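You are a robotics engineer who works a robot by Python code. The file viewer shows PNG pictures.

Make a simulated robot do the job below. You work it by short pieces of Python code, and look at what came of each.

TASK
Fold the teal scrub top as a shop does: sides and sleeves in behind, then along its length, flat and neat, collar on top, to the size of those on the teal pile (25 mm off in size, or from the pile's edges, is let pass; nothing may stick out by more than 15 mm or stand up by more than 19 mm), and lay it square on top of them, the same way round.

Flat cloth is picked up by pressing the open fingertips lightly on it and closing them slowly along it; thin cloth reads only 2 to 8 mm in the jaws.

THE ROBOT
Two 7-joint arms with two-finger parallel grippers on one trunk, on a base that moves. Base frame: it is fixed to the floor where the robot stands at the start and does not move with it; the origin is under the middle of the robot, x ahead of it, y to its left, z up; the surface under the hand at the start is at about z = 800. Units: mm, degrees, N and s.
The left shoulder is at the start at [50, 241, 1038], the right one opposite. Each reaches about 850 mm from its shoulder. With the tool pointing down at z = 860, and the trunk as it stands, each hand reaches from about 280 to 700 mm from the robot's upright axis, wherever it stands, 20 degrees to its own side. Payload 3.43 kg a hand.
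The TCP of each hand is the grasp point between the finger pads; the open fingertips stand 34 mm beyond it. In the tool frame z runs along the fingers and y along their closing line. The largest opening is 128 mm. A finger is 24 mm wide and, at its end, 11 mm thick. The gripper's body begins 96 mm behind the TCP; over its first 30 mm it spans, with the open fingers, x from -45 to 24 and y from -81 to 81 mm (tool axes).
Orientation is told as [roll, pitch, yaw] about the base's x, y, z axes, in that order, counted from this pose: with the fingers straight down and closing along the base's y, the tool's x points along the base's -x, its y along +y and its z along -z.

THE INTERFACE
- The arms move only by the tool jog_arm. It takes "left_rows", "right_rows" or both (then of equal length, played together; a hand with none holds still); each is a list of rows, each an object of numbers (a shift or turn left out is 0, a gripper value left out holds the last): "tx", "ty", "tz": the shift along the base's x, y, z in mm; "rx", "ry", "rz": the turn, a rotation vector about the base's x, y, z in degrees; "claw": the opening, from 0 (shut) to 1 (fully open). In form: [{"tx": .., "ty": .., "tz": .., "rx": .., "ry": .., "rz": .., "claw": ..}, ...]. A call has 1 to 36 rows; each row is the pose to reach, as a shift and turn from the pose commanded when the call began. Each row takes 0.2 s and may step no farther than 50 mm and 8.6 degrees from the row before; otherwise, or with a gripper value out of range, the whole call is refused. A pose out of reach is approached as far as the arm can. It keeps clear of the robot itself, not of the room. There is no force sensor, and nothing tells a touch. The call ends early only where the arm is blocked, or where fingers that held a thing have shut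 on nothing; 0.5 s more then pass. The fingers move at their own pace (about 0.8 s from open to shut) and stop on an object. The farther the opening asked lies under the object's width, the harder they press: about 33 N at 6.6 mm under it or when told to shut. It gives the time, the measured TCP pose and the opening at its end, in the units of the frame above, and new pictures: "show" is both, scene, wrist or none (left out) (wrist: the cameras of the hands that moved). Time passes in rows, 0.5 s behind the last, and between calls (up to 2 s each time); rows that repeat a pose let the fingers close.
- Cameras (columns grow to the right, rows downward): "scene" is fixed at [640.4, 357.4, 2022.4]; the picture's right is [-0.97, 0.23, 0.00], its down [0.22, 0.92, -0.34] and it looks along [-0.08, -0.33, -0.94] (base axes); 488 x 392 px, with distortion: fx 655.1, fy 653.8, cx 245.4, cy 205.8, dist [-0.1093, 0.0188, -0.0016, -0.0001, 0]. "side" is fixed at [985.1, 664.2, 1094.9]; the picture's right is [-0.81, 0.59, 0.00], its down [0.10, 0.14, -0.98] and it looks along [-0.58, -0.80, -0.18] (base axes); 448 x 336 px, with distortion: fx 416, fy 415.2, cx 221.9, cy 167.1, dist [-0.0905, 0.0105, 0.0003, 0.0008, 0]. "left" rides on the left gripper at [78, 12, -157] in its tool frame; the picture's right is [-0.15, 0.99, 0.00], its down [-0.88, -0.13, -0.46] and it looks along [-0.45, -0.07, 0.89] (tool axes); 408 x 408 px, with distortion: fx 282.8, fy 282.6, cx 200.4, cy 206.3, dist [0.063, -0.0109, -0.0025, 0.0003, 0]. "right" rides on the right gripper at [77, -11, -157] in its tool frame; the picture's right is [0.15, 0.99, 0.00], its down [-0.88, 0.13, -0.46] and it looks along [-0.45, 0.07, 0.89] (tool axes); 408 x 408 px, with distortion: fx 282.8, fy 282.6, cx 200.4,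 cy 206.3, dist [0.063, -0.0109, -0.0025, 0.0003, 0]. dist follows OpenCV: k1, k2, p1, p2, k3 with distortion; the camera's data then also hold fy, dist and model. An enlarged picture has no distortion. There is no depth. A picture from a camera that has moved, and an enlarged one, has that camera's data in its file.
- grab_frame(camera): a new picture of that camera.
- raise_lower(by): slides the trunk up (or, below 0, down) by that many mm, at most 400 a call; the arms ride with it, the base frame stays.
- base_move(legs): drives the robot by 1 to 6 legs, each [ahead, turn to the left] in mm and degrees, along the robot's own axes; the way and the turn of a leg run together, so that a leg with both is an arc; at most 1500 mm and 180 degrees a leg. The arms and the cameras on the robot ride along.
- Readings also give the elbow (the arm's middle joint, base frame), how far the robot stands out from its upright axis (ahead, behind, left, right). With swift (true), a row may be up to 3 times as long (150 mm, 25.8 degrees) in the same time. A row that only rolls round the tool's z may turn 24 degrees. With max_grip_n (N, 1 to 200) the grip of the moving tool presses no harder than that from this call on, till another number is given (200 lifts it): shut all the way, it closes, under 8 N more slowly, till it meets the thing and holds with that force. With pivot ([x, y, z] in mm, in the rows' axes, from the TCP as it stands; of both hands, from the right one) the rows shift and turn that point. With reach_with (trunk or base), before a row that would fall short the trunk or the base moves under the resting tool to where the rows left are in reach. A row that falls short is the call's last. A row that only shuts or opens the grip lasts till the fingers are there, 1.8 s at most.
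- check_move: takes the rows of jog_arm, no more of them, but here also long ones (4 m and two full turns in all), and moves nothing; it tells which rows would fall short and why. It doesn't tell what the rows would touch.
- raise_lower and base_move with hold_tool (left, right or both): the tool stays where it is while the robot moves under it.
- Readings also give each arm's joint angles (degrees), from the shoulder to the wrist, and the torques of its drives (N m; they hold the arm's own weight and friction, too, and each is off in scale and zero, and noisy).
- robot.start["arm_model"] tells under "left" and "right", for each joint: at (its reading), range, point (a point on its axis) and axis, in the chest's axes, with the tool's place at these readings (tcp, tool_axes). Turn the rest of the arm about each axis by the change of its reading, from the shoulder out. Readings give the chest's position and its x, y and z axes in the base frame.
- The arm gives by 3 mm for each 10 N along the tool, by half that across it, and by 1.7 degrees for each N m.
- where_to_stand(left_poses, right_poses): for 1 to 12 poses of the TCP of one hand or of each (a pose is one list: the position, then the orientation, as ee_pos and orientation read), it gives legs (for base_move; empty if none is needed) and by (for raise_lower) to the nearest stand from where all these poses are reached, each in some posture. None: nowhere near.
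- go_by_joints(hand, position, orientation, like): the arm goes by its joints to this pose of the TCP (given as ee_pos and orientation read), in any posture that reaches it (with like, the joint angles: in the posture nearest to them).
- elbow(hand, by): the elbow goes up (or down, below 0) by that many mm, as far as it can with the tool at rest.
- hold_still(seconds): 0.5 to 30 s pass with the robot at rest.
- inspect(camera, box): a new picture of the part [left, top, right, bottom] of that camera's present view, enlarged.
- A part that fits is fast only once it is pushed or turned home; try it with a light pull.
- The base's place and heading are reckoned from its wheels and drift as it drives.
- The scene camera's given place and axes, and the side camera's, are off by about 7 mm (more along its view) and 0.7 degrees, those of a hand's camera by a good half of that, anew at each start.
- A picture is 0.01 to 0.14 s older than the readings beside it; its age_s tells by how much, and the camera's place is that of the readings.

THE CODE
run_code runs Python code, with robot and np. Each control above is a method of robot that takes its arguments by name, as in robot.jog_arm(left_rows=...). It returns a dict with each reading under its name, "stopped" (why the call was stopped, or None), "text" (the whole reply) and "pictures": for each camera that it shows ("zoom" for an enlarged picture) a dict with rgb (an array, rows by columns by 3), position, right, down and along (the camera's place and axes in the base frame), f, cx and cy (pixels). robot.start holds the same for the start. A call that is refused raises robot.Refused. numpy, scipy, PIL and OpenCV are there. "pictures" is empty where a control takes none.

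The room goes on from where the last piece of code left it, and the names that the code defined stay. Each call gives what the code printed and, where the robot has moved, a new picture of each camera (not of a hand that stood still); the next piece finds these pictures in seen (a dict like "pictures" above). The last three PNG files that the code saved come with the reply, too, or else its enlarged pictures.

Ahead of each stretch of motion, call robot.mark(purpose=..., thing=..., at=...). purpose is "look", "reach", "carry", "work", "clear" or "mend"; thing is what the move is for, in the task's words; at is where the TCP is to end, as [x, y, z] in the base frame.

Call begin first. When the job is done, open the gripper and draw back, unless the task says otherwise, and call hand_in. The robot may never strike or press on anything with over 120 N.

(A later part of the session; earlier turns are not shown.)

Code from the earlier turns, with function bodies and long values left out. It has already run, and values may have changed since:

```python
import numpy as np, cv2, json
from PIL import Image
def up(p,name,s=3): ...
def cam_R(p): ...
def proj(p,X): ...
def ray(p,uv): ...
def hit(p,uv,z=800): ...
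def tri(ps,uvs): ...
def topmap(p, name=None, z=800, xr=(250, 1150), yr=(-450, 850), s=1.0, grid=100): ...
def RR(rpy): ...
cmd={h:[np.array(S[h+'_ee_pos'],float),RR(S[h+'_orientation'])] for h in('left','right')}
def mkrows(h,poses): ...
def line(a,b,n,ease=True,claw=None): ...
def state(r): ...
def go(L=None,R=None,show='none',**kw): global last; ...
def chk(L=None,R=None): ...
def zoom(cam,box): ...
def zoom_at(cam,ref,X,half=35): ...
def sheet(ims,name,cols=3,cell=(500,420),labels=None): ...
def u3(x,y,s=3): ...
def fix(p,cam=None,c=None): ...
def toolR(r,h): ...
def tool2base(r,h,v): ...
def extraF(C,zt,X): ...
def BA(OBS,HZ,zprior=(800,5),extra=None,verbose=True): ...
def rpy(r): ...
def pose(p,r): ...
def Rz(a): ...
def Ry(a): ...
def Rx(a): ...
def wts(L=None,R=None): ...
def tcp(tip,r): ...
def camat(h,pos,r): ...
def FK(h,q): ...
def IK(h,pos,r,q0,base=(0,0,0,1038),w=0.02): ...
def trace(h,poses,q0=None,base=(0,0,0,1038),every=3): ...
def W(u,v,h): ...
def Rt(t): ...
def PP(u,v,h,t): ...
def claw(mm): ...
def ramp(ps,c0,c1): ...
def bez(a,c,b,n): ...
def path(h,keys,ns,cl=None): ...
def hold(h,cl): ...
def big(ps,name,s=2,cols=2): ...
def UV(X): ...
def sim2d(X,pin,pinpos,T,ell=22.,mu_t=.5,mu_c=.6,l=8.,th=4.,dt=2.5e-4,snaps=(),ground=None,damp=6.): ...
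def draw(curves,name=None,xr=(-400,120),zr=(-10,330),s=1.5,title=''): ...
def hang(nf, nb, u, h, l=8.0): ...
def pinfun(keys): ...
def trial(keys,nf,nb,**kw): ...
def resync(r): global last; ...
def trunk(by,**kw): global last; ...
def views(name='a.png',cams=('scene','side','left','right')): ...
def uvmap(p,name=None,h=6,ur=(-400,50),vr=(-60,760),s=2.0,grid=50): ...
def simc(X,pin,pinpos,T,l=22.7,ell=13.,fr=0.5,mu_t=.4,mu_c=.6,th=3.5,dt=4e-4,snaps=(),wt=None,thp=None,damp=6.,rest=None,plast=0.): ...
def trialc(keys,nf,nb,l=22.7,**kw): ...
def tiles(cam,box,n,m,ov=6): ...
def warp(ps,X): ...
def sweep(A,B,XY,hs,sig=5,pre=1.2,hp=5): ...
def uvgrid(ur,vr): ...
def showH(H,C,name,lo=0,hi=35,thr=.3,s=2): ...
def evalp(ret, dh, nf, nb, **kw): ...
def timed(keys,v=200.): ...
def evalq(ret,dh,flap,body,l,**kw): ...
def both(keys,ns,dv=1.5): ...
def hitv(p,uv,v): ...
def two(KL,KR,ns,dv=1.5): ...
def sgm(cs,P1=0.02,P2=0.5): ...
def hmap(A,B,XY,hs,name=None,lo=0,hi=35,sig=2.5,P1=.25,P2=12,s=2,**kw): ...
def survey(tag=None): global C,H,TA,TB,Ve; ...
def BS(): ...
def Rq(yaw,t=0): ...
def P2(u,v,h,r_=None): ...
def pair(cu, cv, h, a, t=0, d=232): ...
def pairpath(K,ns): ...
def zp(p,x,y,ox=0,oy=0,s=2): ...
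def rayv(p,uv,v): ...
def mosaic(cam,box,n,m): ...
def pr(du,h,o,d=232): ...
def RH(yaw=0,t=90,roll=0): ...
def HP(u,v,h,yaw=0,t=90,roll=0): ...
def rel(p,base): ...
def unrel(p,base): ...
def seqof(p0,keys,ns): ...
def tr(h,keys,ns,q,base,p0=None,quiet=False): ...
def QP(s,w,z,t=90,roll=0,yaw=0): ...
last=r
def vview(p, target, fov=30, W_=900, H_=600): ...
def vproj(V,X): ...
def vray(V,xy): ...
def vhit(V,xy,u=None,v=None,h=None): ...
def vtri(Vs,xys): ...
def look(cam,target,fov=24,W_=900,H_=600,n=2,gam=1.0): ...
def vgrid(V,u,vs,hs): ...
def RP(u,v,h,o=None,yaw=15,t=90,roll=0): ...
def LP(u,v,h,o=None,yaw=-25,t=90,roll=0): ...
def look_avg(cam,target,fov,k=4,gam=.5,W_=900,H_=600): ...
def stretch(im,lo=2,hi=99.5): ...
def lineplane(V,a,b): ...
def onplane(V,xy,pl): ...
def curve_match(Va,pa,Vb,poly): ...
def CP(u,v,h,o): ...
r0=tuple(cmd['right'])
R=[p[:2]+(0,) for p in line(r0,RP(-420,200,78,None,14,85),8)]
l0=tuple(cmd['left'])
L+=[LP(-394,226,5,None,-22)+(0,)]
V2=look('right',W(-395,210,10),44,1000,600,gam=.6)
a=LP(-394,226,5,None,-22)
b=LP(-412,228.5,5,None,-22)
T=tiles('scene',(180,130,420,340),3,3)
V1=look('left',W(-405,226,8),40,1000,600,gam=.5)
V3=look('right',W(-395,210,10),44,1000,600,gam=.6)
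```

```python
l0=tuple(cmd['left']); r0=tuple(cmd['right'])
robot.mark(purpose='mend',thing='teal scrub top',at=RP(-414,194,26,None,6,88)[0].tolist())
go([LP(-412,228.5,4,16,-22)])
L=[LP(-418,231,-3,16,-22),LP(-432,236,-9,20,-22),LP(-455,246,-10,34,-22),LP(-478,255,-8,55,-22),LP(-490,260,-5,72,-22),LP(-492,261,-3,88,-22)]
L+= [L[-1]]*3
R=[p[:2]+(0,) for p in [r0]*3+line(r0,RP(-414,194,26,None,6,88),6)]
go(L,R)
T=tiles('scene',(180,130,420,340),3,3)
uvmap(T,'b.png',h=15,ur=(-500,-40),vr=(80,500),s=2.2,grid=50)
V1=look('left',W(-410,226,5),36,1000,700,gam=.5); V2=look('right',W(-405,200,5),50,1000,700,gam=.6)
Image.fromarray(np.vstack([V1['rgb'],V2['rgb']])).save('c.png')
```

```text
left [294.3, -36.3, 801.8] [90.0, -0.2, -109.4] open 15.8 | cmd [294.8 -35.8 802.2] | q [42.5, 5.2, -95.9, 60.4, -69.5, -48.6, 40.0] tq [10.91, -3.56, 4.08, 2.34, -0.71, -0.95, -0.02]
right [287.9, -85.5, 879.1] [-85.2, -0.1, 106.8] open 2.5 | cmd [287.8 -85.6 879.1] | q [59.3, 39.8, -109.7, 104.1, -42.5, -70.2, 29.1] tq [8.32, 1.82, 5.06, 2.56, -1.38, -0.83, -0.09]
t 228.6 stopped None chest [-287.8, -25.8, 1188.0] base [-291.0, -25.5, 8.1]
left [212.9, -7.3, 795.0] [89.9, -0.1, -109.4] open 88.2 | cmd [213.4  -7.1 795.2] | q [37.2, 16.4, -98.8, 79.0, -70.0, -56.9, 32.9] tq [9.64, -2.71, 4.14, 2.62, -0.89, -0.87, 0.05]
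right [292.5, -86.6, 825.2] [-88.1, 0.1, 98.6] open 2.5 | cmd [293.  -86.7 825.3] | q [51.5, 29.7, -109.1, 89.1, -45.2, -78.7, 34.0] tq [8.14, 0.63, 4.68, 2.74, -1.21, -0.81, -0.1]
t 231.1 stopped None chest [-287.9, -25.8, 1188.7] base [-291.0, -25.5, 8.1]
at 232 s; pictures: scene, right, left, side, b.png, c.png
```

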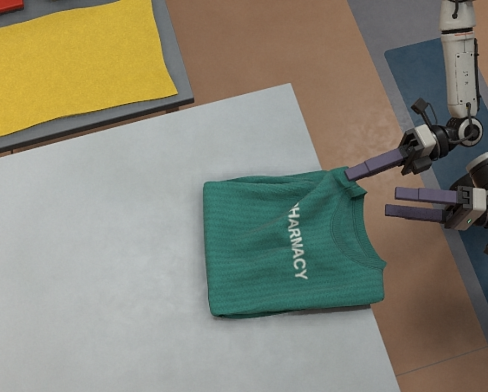

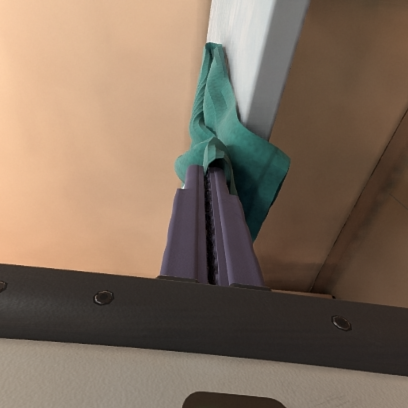

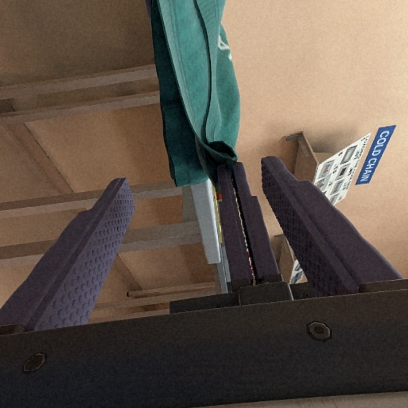

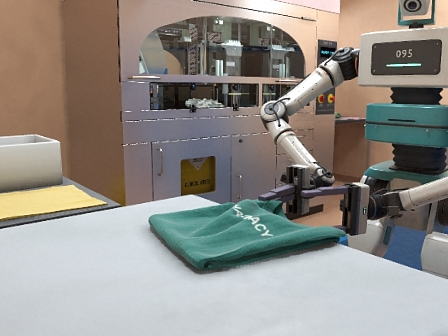

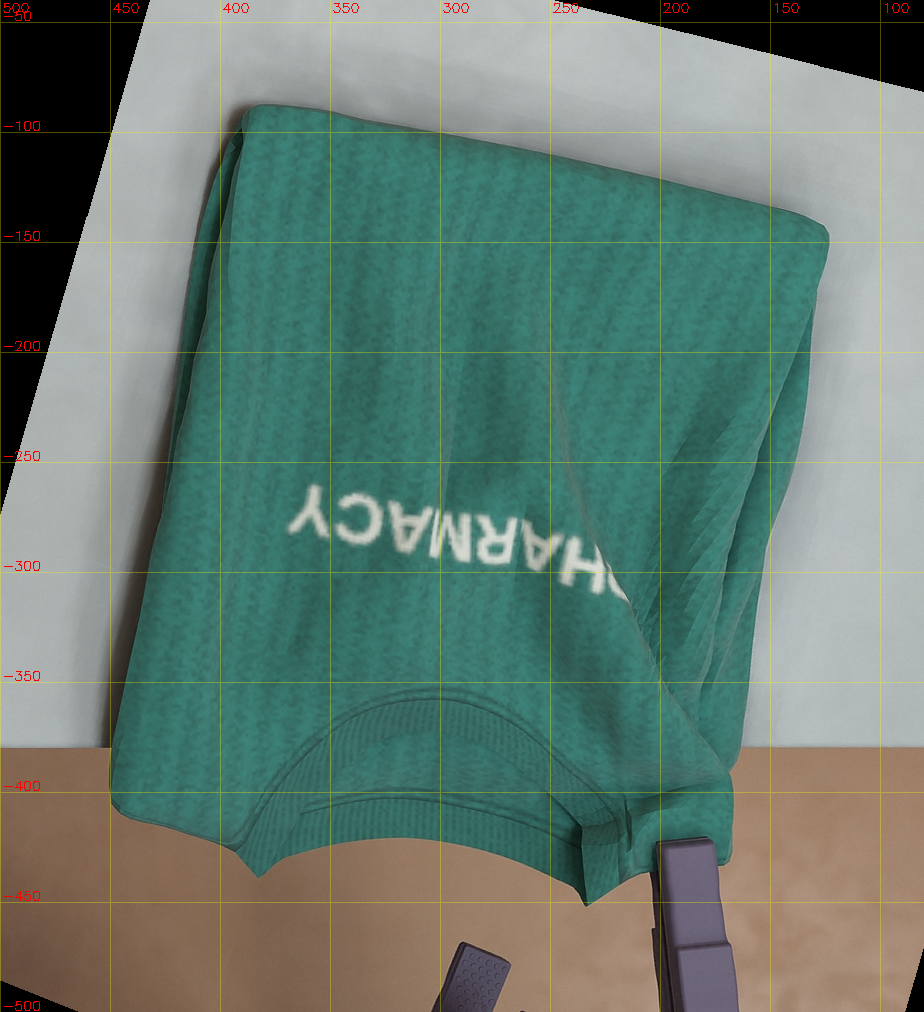

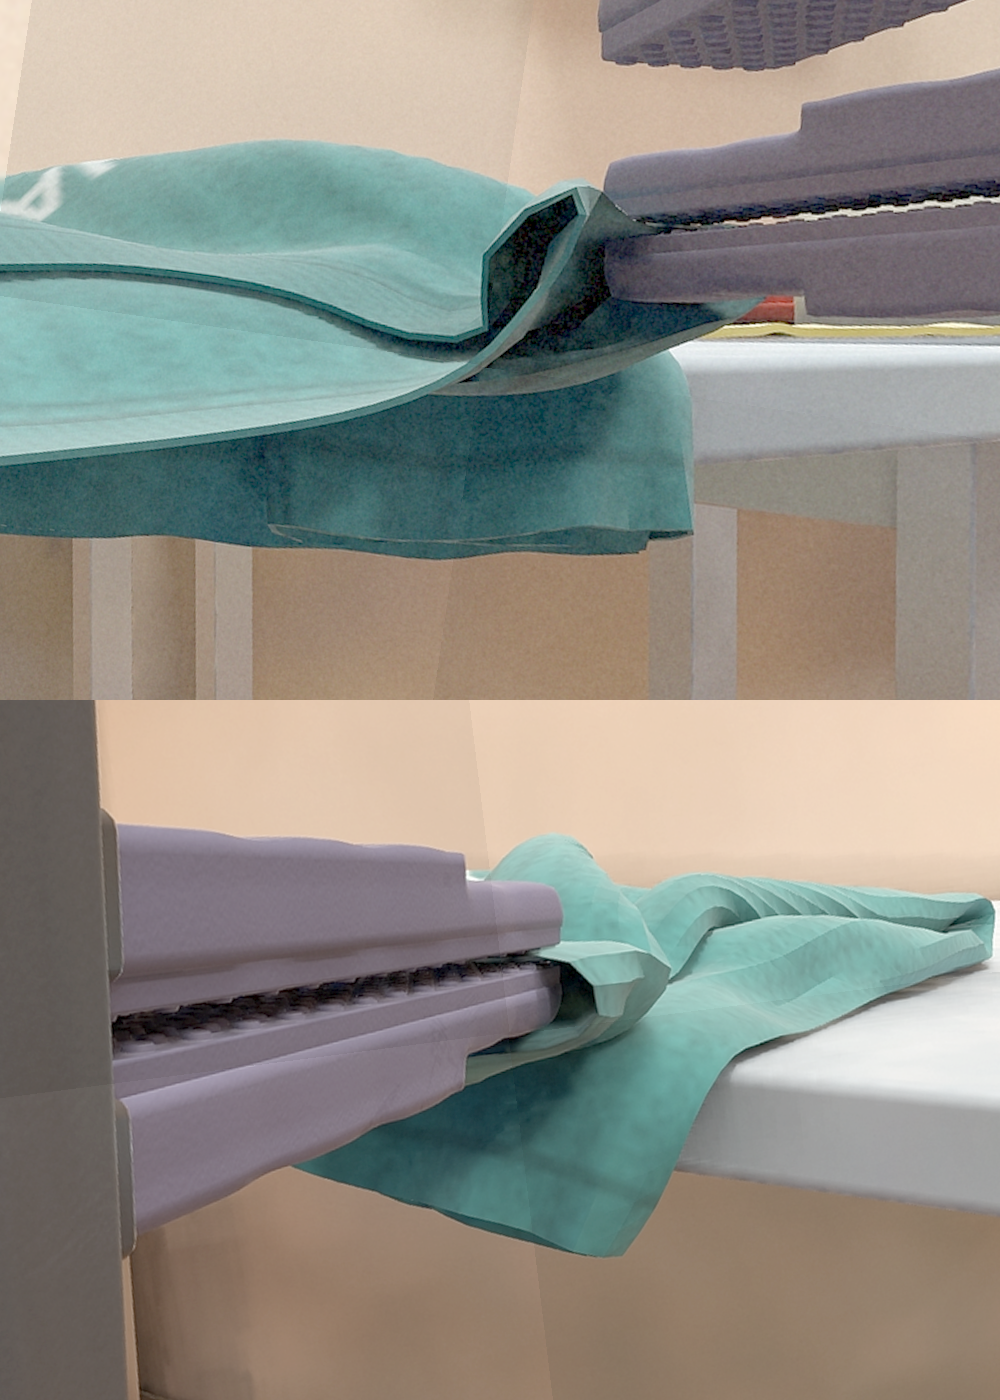

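```python
print('corner',vtri([V1,V2],[(692,533),(628,555)]))
for nm,xy in [('Hbot',(440,558)),('Gbot',(440,538)),('Gcorner',(270,526)),('stitch',(440,460)),('F',(500,394))]:
    print(nm,[np.round(vhit(V1,xy,u=u),0).tolist() for u in(-390,-400,-410,-420)])
for nm,xy in [('Hbot',(400,497)),('Hbot2',(500,535)),('Hbot3',(300,468))]:
    print(nm,[np.round(vhit(V2,xy,u=u),0).tolist() for u in(-390,-400,-410,-420)])
print('tip',[np.round(vhit(V1,(580,190),u=u),0).tolist() for u in(-430,-440,-450)])
```

```text
corner (array([-404.2,  171.8,  -33.7]), [0.3, 0.3])
Hbot [[-390.0, 225.0, -35.0], [-400.0, 232.0, -33.0], [-410.0, 239.0, -31.0], [-420.0, 246.0, -29.0]]
Gbot [[-390.0, 225.0, -31.0], [-400.0, 232.0, -30.0], [-410.0, 239.0, -28.0], [-420.0, 246.0, -26.0]]
Gcorner [[-390.0, 262.0, -26.0], [-400.0, 267.0, -24.0], [-410.0, 273.0, -23.0], [-420.0, 278.0, -21.0]]
stitch [[-390.0, 225.0, -16.0], [-400.0, 232.0, -15.0], [-410.0, 239.0, -14.0], [-420.0, 246.0, -13.0]]
F [[-390.0, 211.0, -4.0], [-400.0, 218.0, -4.0], [-410.0, 226.0, -3.0], [-420.0, 234.0, -2.0]]
Hbot [[-390.0, 235.0, -36.0], [-400.0, 228.0, -32.0], [-410.0, 222.0, -28.0], [-420.0, 215.0, -24.0]]
Hbot2 [[-390.0, 208.0, -41.0], [-400.0, 203.0, -37.0], [-410.0, 197.0, -32.0], [-420.0, 192.0, -28.0]]
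Hbot3 [[-390.0, 264.0, -33.0], [-400.0, 256.0, -29.0], [-410.0, 248.0, -25.0], [-420.0, 240.0, -22.0]]
tip [[-430.0, 224.0, 32.0], [-440.0, 233.0, 32.0], [-450.0, 241.0, 30.0]]
at 232 s; pictures: none, as the robot has not moved
```

```python
def LS(u,v,hp,o,yaw=-22): return LP(u,v,hp+o/2,o,yaw)   # by the lower pad's height
robot.mark(purpose='mend',thing='teal scrub top',at=LP(-407,233,13,None,-22)[0].tolist())
L=[LS(-470,255,-43,96),LS(-440,245,-41,96),LS(-412,237,-40,96),LS(-392,232,-40,96),LS(-382,231,-39,96),LS(-381.5,231,-34,96),LS(-385,231,-30,96),LS(-390,231.5,-25,96),LS(-395,232,-18,96),LS(-401,232.5,-9,96),
   LS(-405,233,-2,84),LS(-406.5,233,3,68),LS(-407,233,5,52),LS(-407,233,6,38),LS(-407,233,7,26)]
go(L)
V1=look('left',W(-415,226,10),40,1000,600,gam=.5); V2=look('right',W(-410,200,10),44,1000,600,gam=.6)
Image.fromarray(np.vstack([V1['rgb'],V2['rgb']])).save('c.png')
```

```text
left [299.2, -31.0, 818.1] [90.0, -0.1, -109.3] open 26.3 | cmd [299.6 -31.1 818.2] | q [43.8, 7.2, -94.9, 64.4, -67.1, -47.9, 36.9] tq [11.17, -3.59, 4.35, 2.04, -0.87, -0.77, 0.04]
right [292.7, -86.8, 825.2] [-88.1, 0.2, 98.6] open 2.5 | cmd [293.  -86.7 825.3] | q [51.6, 29.8, -109.1, 89.2, -45.1, -78.6, 33.9] tq [8.44, 1.1, 4.34, 2.64, -1.39, -0.9, -0.09]
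t 234.9 stopped None chest [-287.8, -25.9, 1188.4] base [-291.0, -25.5, 8.1]
at 236 s; pictures: scene, left, side, c.png
```

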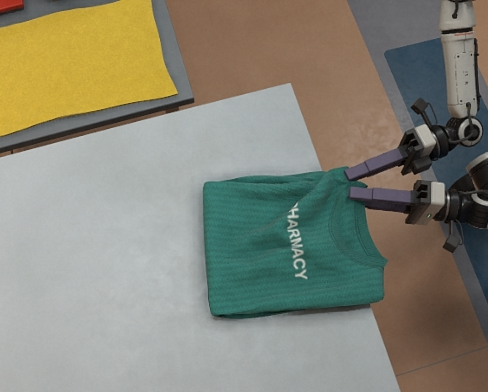

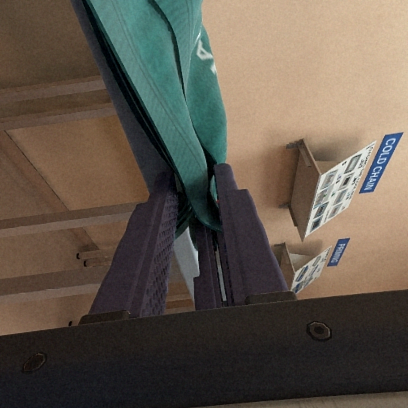

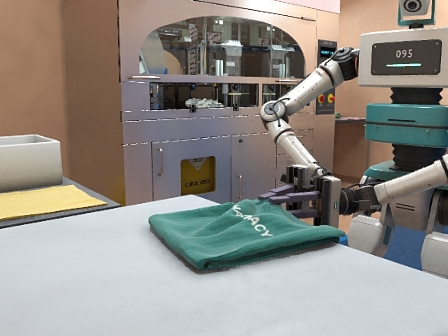

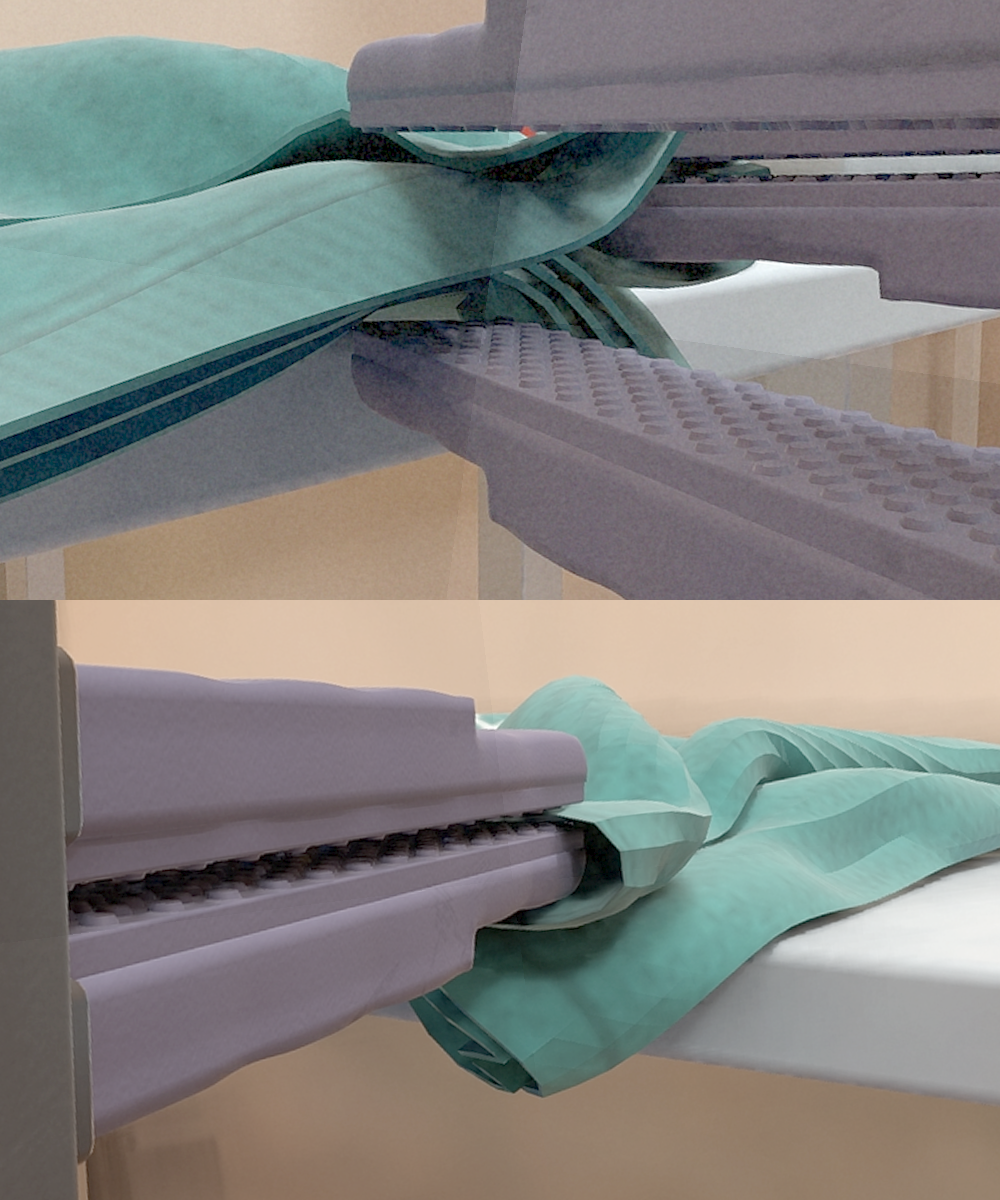

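```python
Va=look_avg('left',W(-415,233,8),16,k=5,gam=.4); Vb=look_avg('right',W(-420,200,0),24,k=3,gam=.5)
Image.fromarray(np.vstack([Va['rgb'],Vb['rgb']])).save('c.png')
```

```text
at 236 s; pictures: c.png
```

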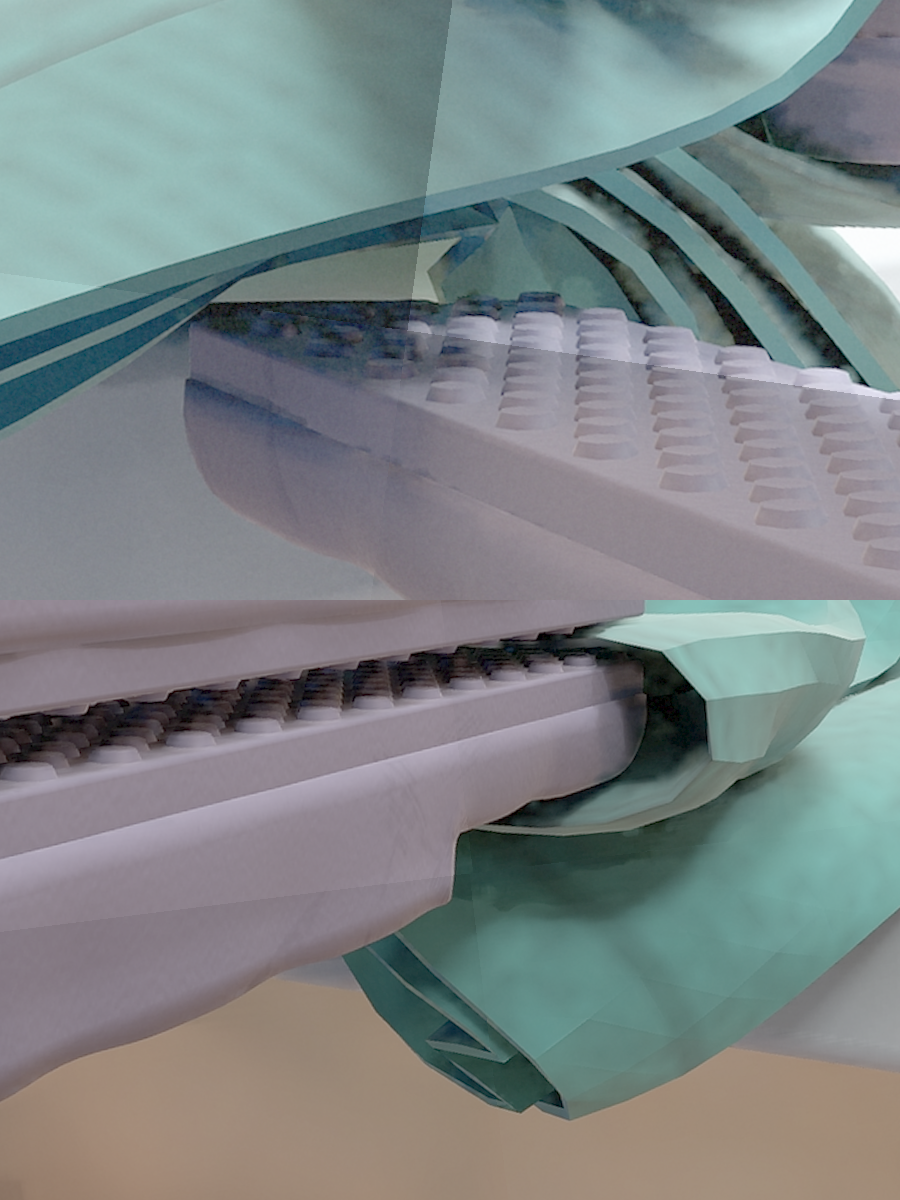

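```python
for xy in [(0,430),(120,365),(220,298),(300,258),(400,232),(490,208),(600,250),(700,330),(440,300),(430,270)]:
    print(xy,[np.round(vhit(Va,xy,u=u),0).tolist() for u in(-405,-412,-418,-424)])
print(UV(Va['position']))
print('corner',vtri([V1,V2],[(690,372),(541,495)]))
```

```text
(0, 430) [[-405.0, 259.0, 2.0], [-412.0, 264.0, 4.0], [-418.0, 269.0, 5.0], [-424.0, 273.0, 7.0]]
(120, 365) [[-405.0, 250.0, 5.0], [-412.0, 256.0, 6.0], [-418.0, 261.0, 8.0], [-424.0, 266.0, 9.0]]
(220, 298) [[-405.0, 242.0, 8.0], [-412.0, 248.0, 9.0], [-418.0, 254.0, 10.0], [-424.0, 259.0, 12.0]]
(300, 258) [[-405.0, 236.0, 10.0], [-412.0, 242.0, 11.0], [-418.0, 248.0, 12.0], [-424.0, 254.0, 13.0]]
(400, 232) [[-405.0, 227.0, 11.0], [-412.0, 234.0, 12.0], [-418.0, 240.0, 13.0], [-424.0, 246.0, 14.0]]
(490, 208) [[-405.0, 219.0, 12.0], [-412.0, 226.0, 13.0], [-418.0, 233.0, 14.0], [-424.0, 239.0, 15.0]]
(600, 250) [[-405.0, 208.0, 8.0], [-412.0, 216.0, 9.0], [-418.0, 223.0, 10.0], [-424.0, 230.0, 12.0]]
(700, 330) [[-405.0, 198.0, 1.0], [-412.0, 206.0, 3.0], [-418.0, 214.0, 4.0], [-424.0, 221.0, 6.0]]
(440, 300) [[-405.0, 224.0, 6.0], [-412.0, 231.0, 8.0], [-418.0, 237.0, 9.0], [-424.0, 243.0, 10.0]]
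(430, 270) [[-405.0, 224.0, 8.0], [-412.0, 232.0, 9.0], [-418.0, 238.0, 10.0], [-424.0, 244.0, 12.0]]
[-544.1  367.1   34.5]
corner (array([-421.7,  185.1,  -11.7]), [7.0, 7.0])
at 236 s; pictures: none, as the robot has not moved
```

```python
go([LS(-407,233,7,18),LS(-407,233,8,12),LP(-407,233,14,None,-22)+(0,)])
V1=look('left',W(-415,226,10),40,1000,600,gam=.5); V2=look('right',W(-410,200,10),44,1000,600,gam=.6)
Image.fromarray(np.vstack([V1['rgb'],V2['rgb']])).save('c.png')
T=tiles('scene',(180,130,420,340),3,3)
uvmap(T,'b.png',h=15,ur=(-500,-40),vr=(80,500),s=2.2,grid=50);
```

```text
left [299.3, -31.4, 811.7] [90.1, -0.1, -109.3] open 6.8 | cmd [299.6 -31.1 812.2] | q [43.3, 6.4, -95.2, 62.4, -68.4, -48.0, 38.6] tq [11.36, -3.92, 3.86, 2.03, -0.7, -0.7, -0.06]
right [292.6, -86.8, 825.1] [-88.1, 0.2, 98.6] open 2.5 | cmd [293.  -86.7 825.3] | q [51.6, 29.8, -109.1, 89.2, -45.1, -78.6, 33.9] tq [8.73, 1.18, 4.87, 2.96, -1.54, -1.02, -0.05]
t 236.9 stopped None chest [-287.8, -25.8, 1188.4] base [-291.0, -25.5, 8.1]
at 237 s; pictures: scene, left, side, c.png, b.png
```

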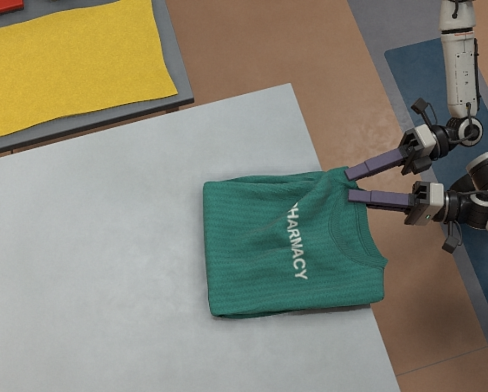

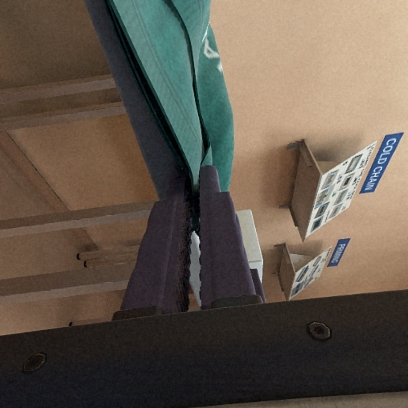

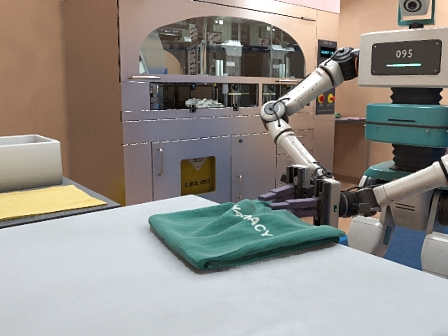

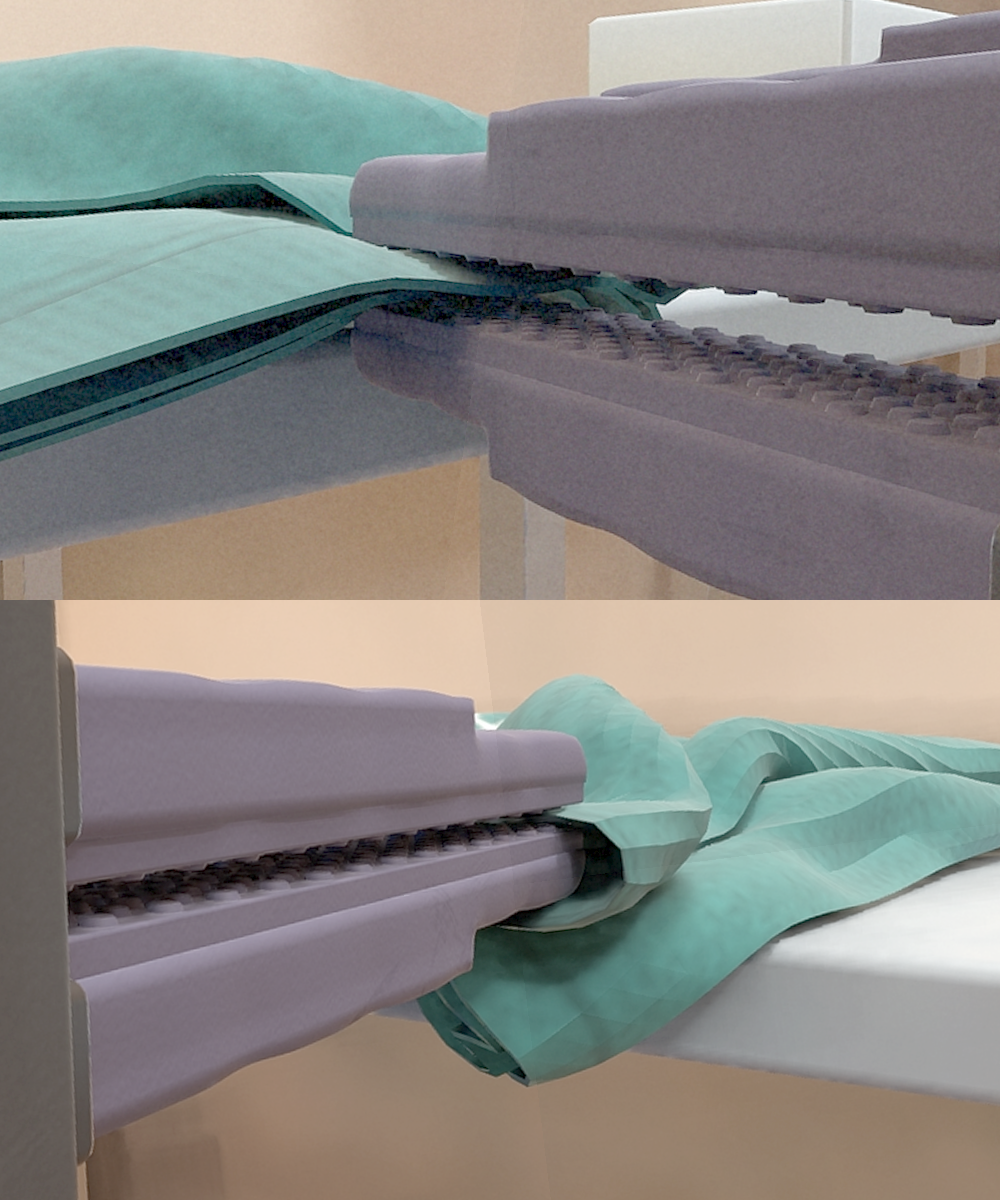

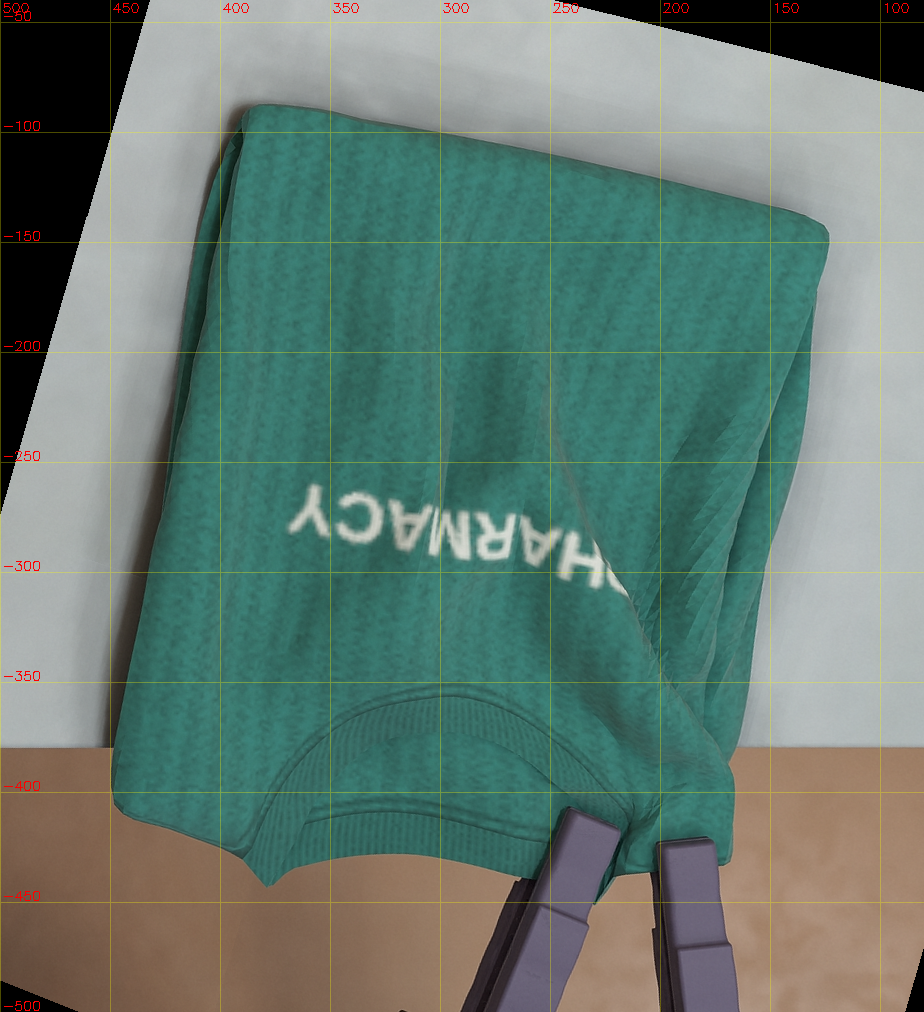

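```python
robot.mark(purpose='reach',thing='teal scrub top',at=RP(-452,187,6,None,10,90)[0].tolist())
go(None,[RP(-414,194,26,12,6,88)])
R=[RP(-422,193,23,12,6,88),RP(-434,191,20,12,7,89),RP(-446,189,16,24,8,90),RP(-452,187,10,48,9,90),RP(-452,187,6,72,10,90)]
go(None,R)
V1=look('left',W(-415,200,5),30,1000,500,gam=.5); V2=look('right',W(-410,195,8),40,1000,700,gam=.6)
Image.fromarray(np.vstack([V1['rgb'],V2['rgb']])).save('c.png')
T=tiles('scene',(180,130,420,340),3,3)
uvmap(T,'b.png',h=15,ur=(-500,-40),vr=(80,500),s=2.2,grid=50);
```

```text
left [299.0, -31.4, 811.0] [90.0, -0.1, -109.3] open 7.2 | cmd [299.6 -31.1 812.2] | q [43.3, 6.4, -95.3, 62.4, -68.3, -48.0, 38.5] tq [12.32, -3.54, 4.72, 2.43, -0.83, -1.0, -0.03]
right [292.8, -86.9, 825.7] [-88.1, 0.2, 98.6] open 12.2 | cmd [293.  -86.7 825.3] | q [51.6, 29.8, -109.1, 89.3, -45.1, -78.6, 33.9] tq [7.69, 0.43, 4.32, 2.49, -1.13, -0.81, -0.08]
t 237.9 stopped None chest [-287.8, -25.8, 1188.4] base [-291.0, -25.5, 8.1]
left [299.2, -31.3, 811.7] [90.0, -0.1, -109.3] open 6.8 | cmd [299.6 -31.1 812.2] | q [43.3, 6.4, -95.2, 62.4, -68.4, -48.0, 38.5] tq [11.47, -3.99, 4.22, 2.07, -0.79, -0.9, -0.02]
right [255.5, -97.5, 803.6] [-90.0, -0.1, 102.7] open 71.3 | cmd [255.7 -97.8 804.2] | q [47.7, 32.2, -112.3, 89.7, -53.9, -80.1, 38.7] tq [7.67, 2.02, 4.38, 2.72, -1.1, -0.87, -0.06]
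t 239.6 stopped None chest [-287.9, -25.8, 1188.4] base [-291.0, -25.5, 8.1]
at 240 s; pictures: scene, right, side, c.png, b.png
```

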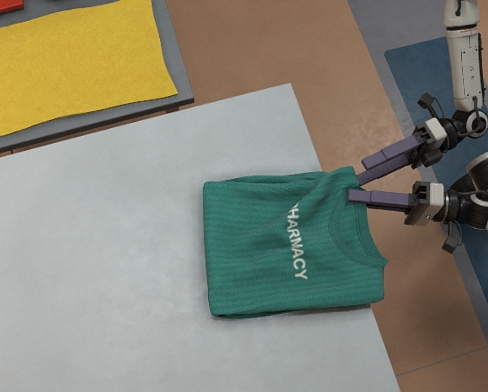

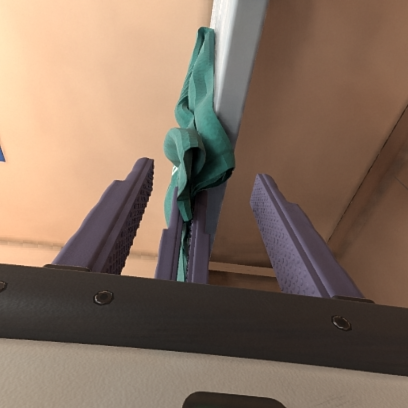

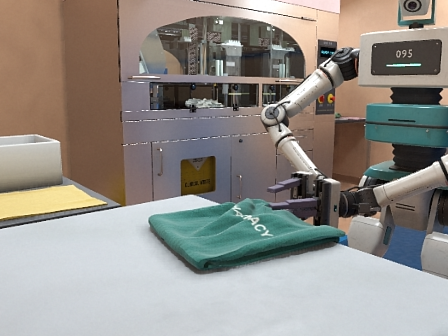

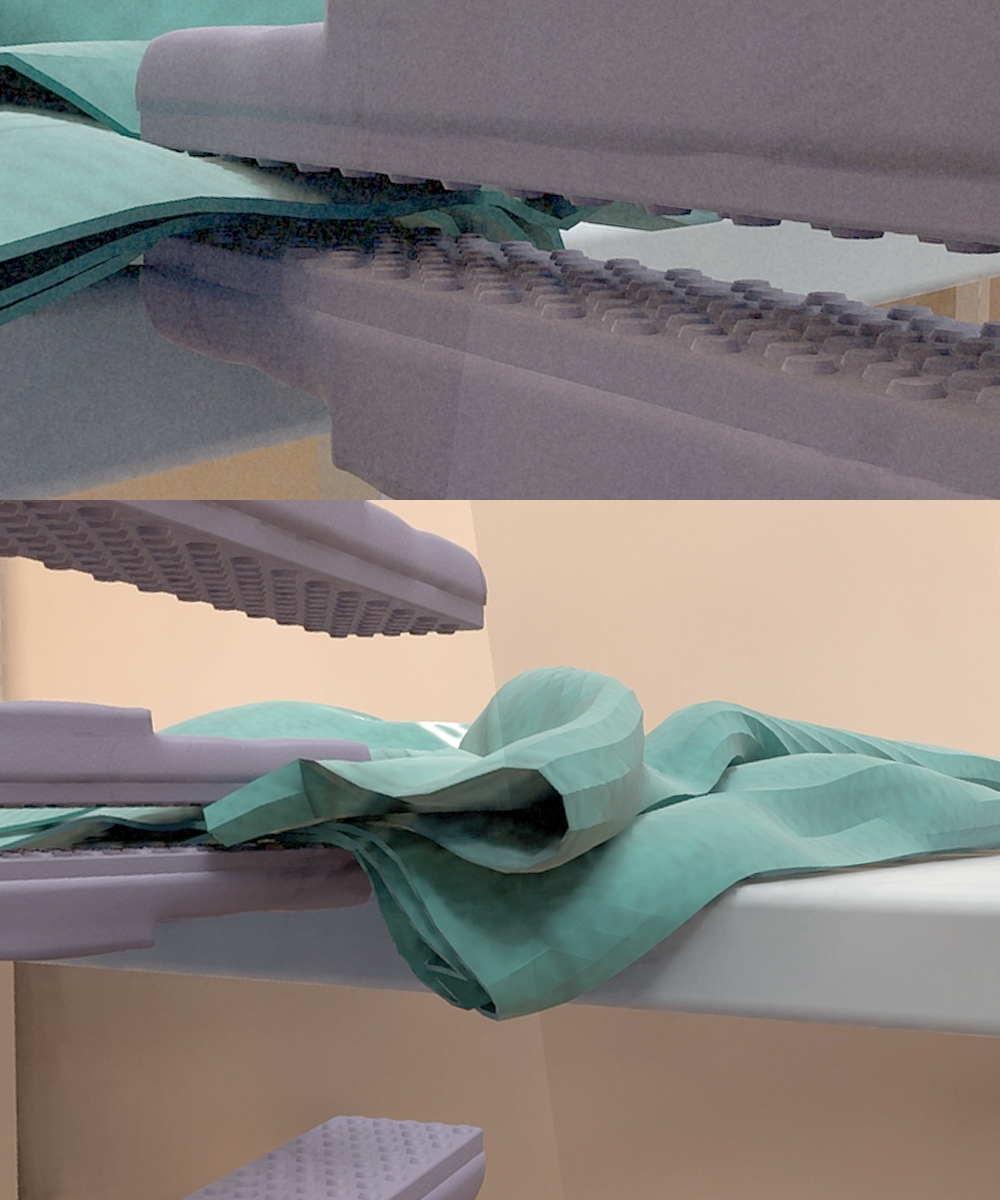

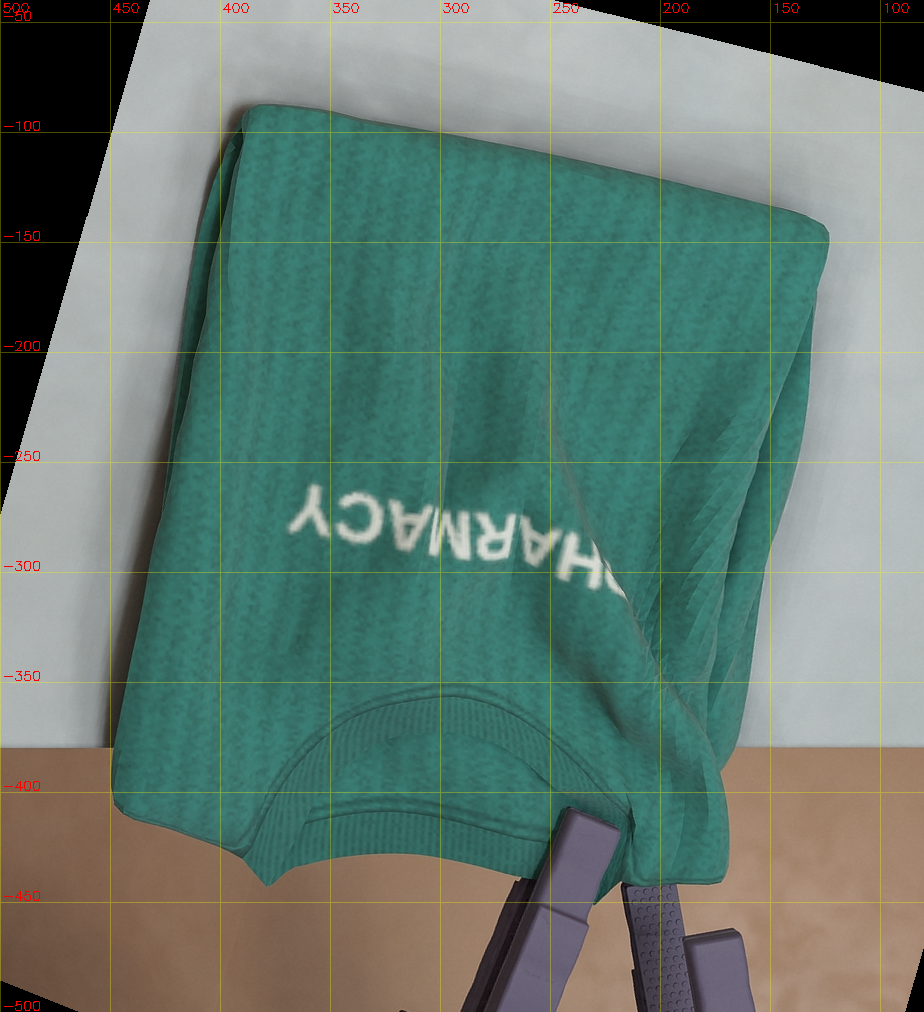

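```python
print([np.round(vhit(V2,(497,518),u=u),0).tolist() for u in(-412,-418,-424)],[np.round(vhit(V2,(565,280),u=u),0).tolist() for u in(-432,-438,-444)])
def RS(u,v,hp,o,yaw=10): return RP(u,v,hp+o/2,o,yaw)
robot.mark(purpose='reach',thing='teal scrub top',at=RP(-406,192,14,None,10)[0].tolist())
V2a=V2
R=[RS(-438,188,-30,74),RS(-418,191,-29,74),RS(-402,193,-27,74),RS(-400,193,-20,72),RS(-402,192,-11,62),RS(-404,192,-3,52),RS(-405.5,191.5,3,42),RS(-406,191,7,32)]
go(None,R)
V2=look('right',W(-415,192,12),36,1000,700,gam=.6)
Image.fromarray(V2['rgb']).save('c.png')
```

```text
[[-412.0, 194.0, -22.0], [-418.0, 191.0, -20.0], [-424.0, 188.0, -19.0]] [[-432.0, 172.0, 20.0], [-438.0, 169.0, 20.0], [-444.0, 166.0, 20.0]]
left [299.1, -31.4, 812.1] [90.1, -0.1, -109.3] open 6.8 | cmd [299.6 -31.1 812.2] | q [43.4, 6.5, -95.2, 62.6, -68.3, -48.0, 38.4] tq [11.67, -3.08, 4.32, 2.17, -0.64, -0.73, -0.06]
right [302.1, -91.6, 820.9] [-90.0, -0.1, 102.6] open 29.5 | cmd [301.5 -91.7 821.2] | q [51.8, 31.3, -110.2, 86.2, -50.3, -74.2, 39.1] tq [8.48, 0.94, 4.94, 2.51, -1.47, -1.19, -0.07]
t 241.8 stopped None chest [-287.8, -25.8, 1187.9] base [-291.0, -25.5, 8.1]
at 242 s; pictures: scene, right, side, c.png
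```

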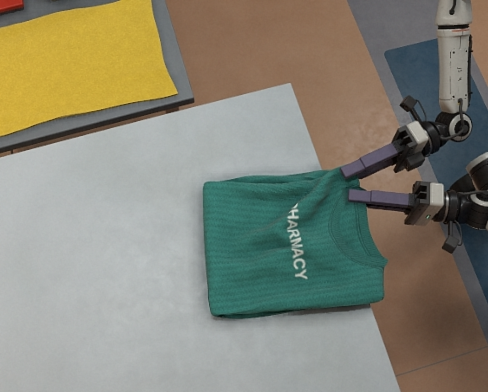

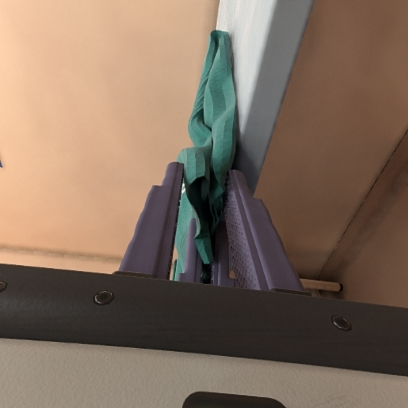

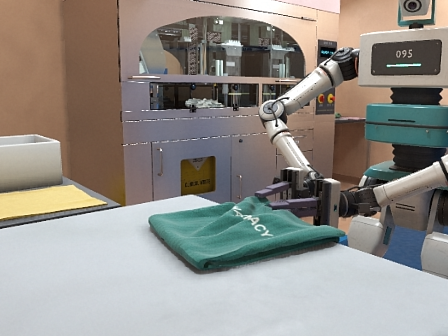

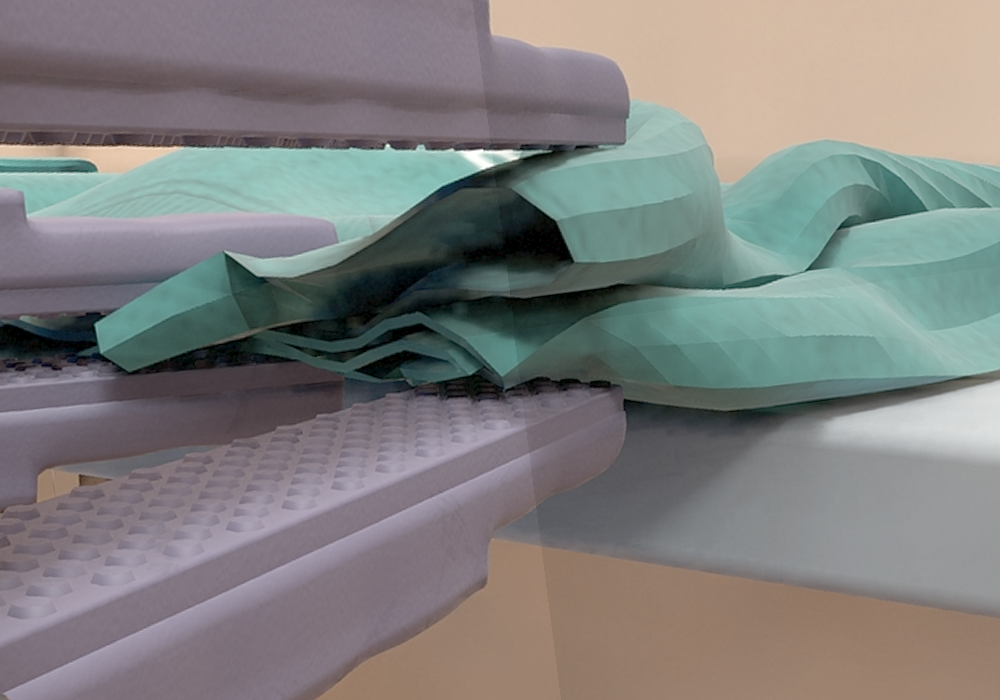

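```python
print(UV(V2['position']))
for nm,xy in [('corner',(505,388)),('Hedge',(412,385)),('pad tip R',(622,392)),('pad tip L',(425,392))]:
    print(nm,[np.round(vhit(V2,xy,h=h),1).tolist() for h in(6,7,8,9)],[np.round(vhit(V2,xy,u=u),1).tolist() for u in(-412,-418,-424)])
T=tiles('scene',(290,130,420,260),2,2)
uvmap(T,'b.png',h=20,ur=(-480,-340),vr=(130,280),s=6,grid=20);
Vs=look('side',W(-410,192,15),8,900,500,n=1); Image.fromarray(Vs['rgb']).save('c.png')
```

```text
[-578.7   85.    35.6]
corner [[-408.4, 195.5, 6.0], [-414.2, 191.8, 7.0], [-419.9, 188.0, 8.0], [-425.7, 184.3, 9.0]] [[-412.0, 193.2, 6.6], [-418.0, 189.3, 7.7], [-424.0, 185.4, 8.7]]
Hedge [[-412.9, 207.6, 6.0], [-418.5, 203.4, 7.0], [-424.1, 199.3, 8.0], [-429.7, 195.1, 9.0]] [[-412.0, 208.2, 5.8], [-418.0, 203.8, 6.9], [-424.0, 199.4, 8.0]]
pad tip R [[-403.1, 180.7, 6.0], [-409.0, 177.5, 7.0], [-414.9, 174.3, 8.0], [-420.9, 171.0, 9.0]] [[-412.0, 175.8, 7.5], [-418.0, 172.6, 8.5], [-424.0, 169.3, 9.5]]
pad tip L [[-417.2, 202.3, 6.0], [-422.6, 198.3, 7.0], [-428.1, 194.4, 8.0], [-433.5, 190.4, 9.0]] [[-412.0, 206.1, 5.1], [-418.0, 201.7, 6.2], [-424.0, 197.4, 7.3]]
at 242 s; pictures: b.png, c.png
```

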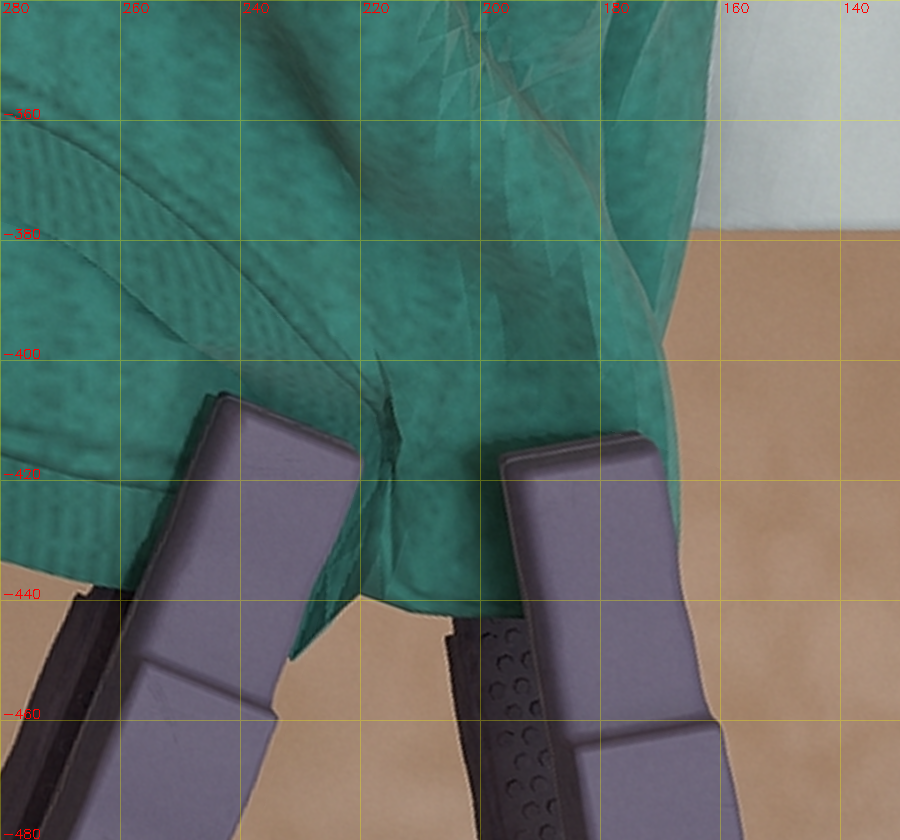

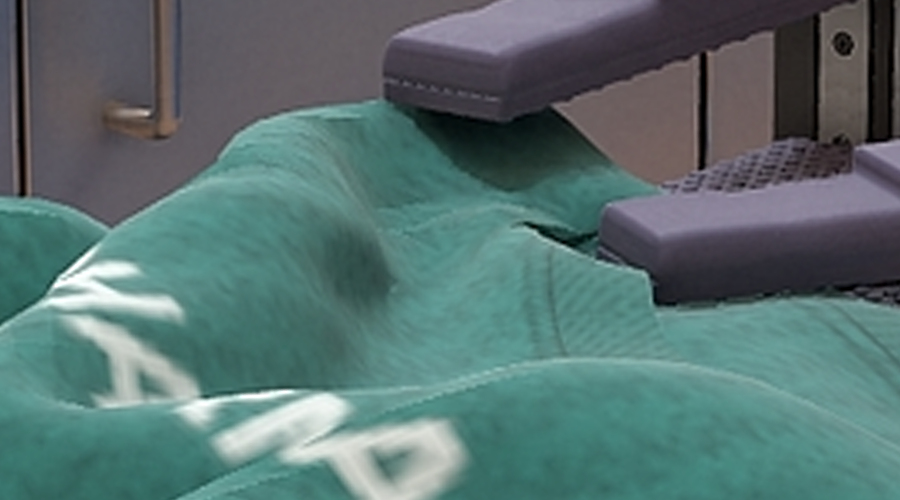

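```python
robot.mark(purpose='mend',thing='teal scrub top',at=RP(-405,187,14,None,10)[0].tolist())
R=[RS(-405,192,-2,50),RS(-404,194,-16,64),RS(-403,196,-29,78),RS(-396,200,-30,78),RS(-392,203,-28,78),RS(-392,203,-22,76),RS(-396,199,-17,70),RS(-399.5,194.5,-11,64),RS(-403,189.5,-3,54),RS(-404.5,187.5,3,46),RS(-405,187,7,40)]
go(None,R)
V2=look('right',W(-415,188,12),36,1000,700,gam=.6)
Image.fromarray(V2['rgb']).save('c.png')
```

```text
left [299.2, -31.4, 812.0] [90.1, -0.1, -109.3] open 6.8 | cmd [299.6 -31.1 812.2] | q [43.4, 6.5, -95.2, 62.7, -68.2, -48.0, 38.3] tq [11.41, -3.46, 4.58, 1.75, -0.7, -0.92, -0.01]
right [303.1, -95.7, 825.5] [-89.8, -0.1, 102.6] open 40.3 | cmd [302.7 -95.6 825.2] | q [52.6, 32.3, -110.4, 87.5, -49.9, -74.1, 38.9] tq [8.55, 1.91, 4.68, 2.79, -1.21, -1.09, -0.04]
t 244.4 stopped None chest [-287.8, -25.8, 1187.8] base [-291.0, -25.5, 8.1]
at 245 s; pictures: scene, right, side, c.png
```

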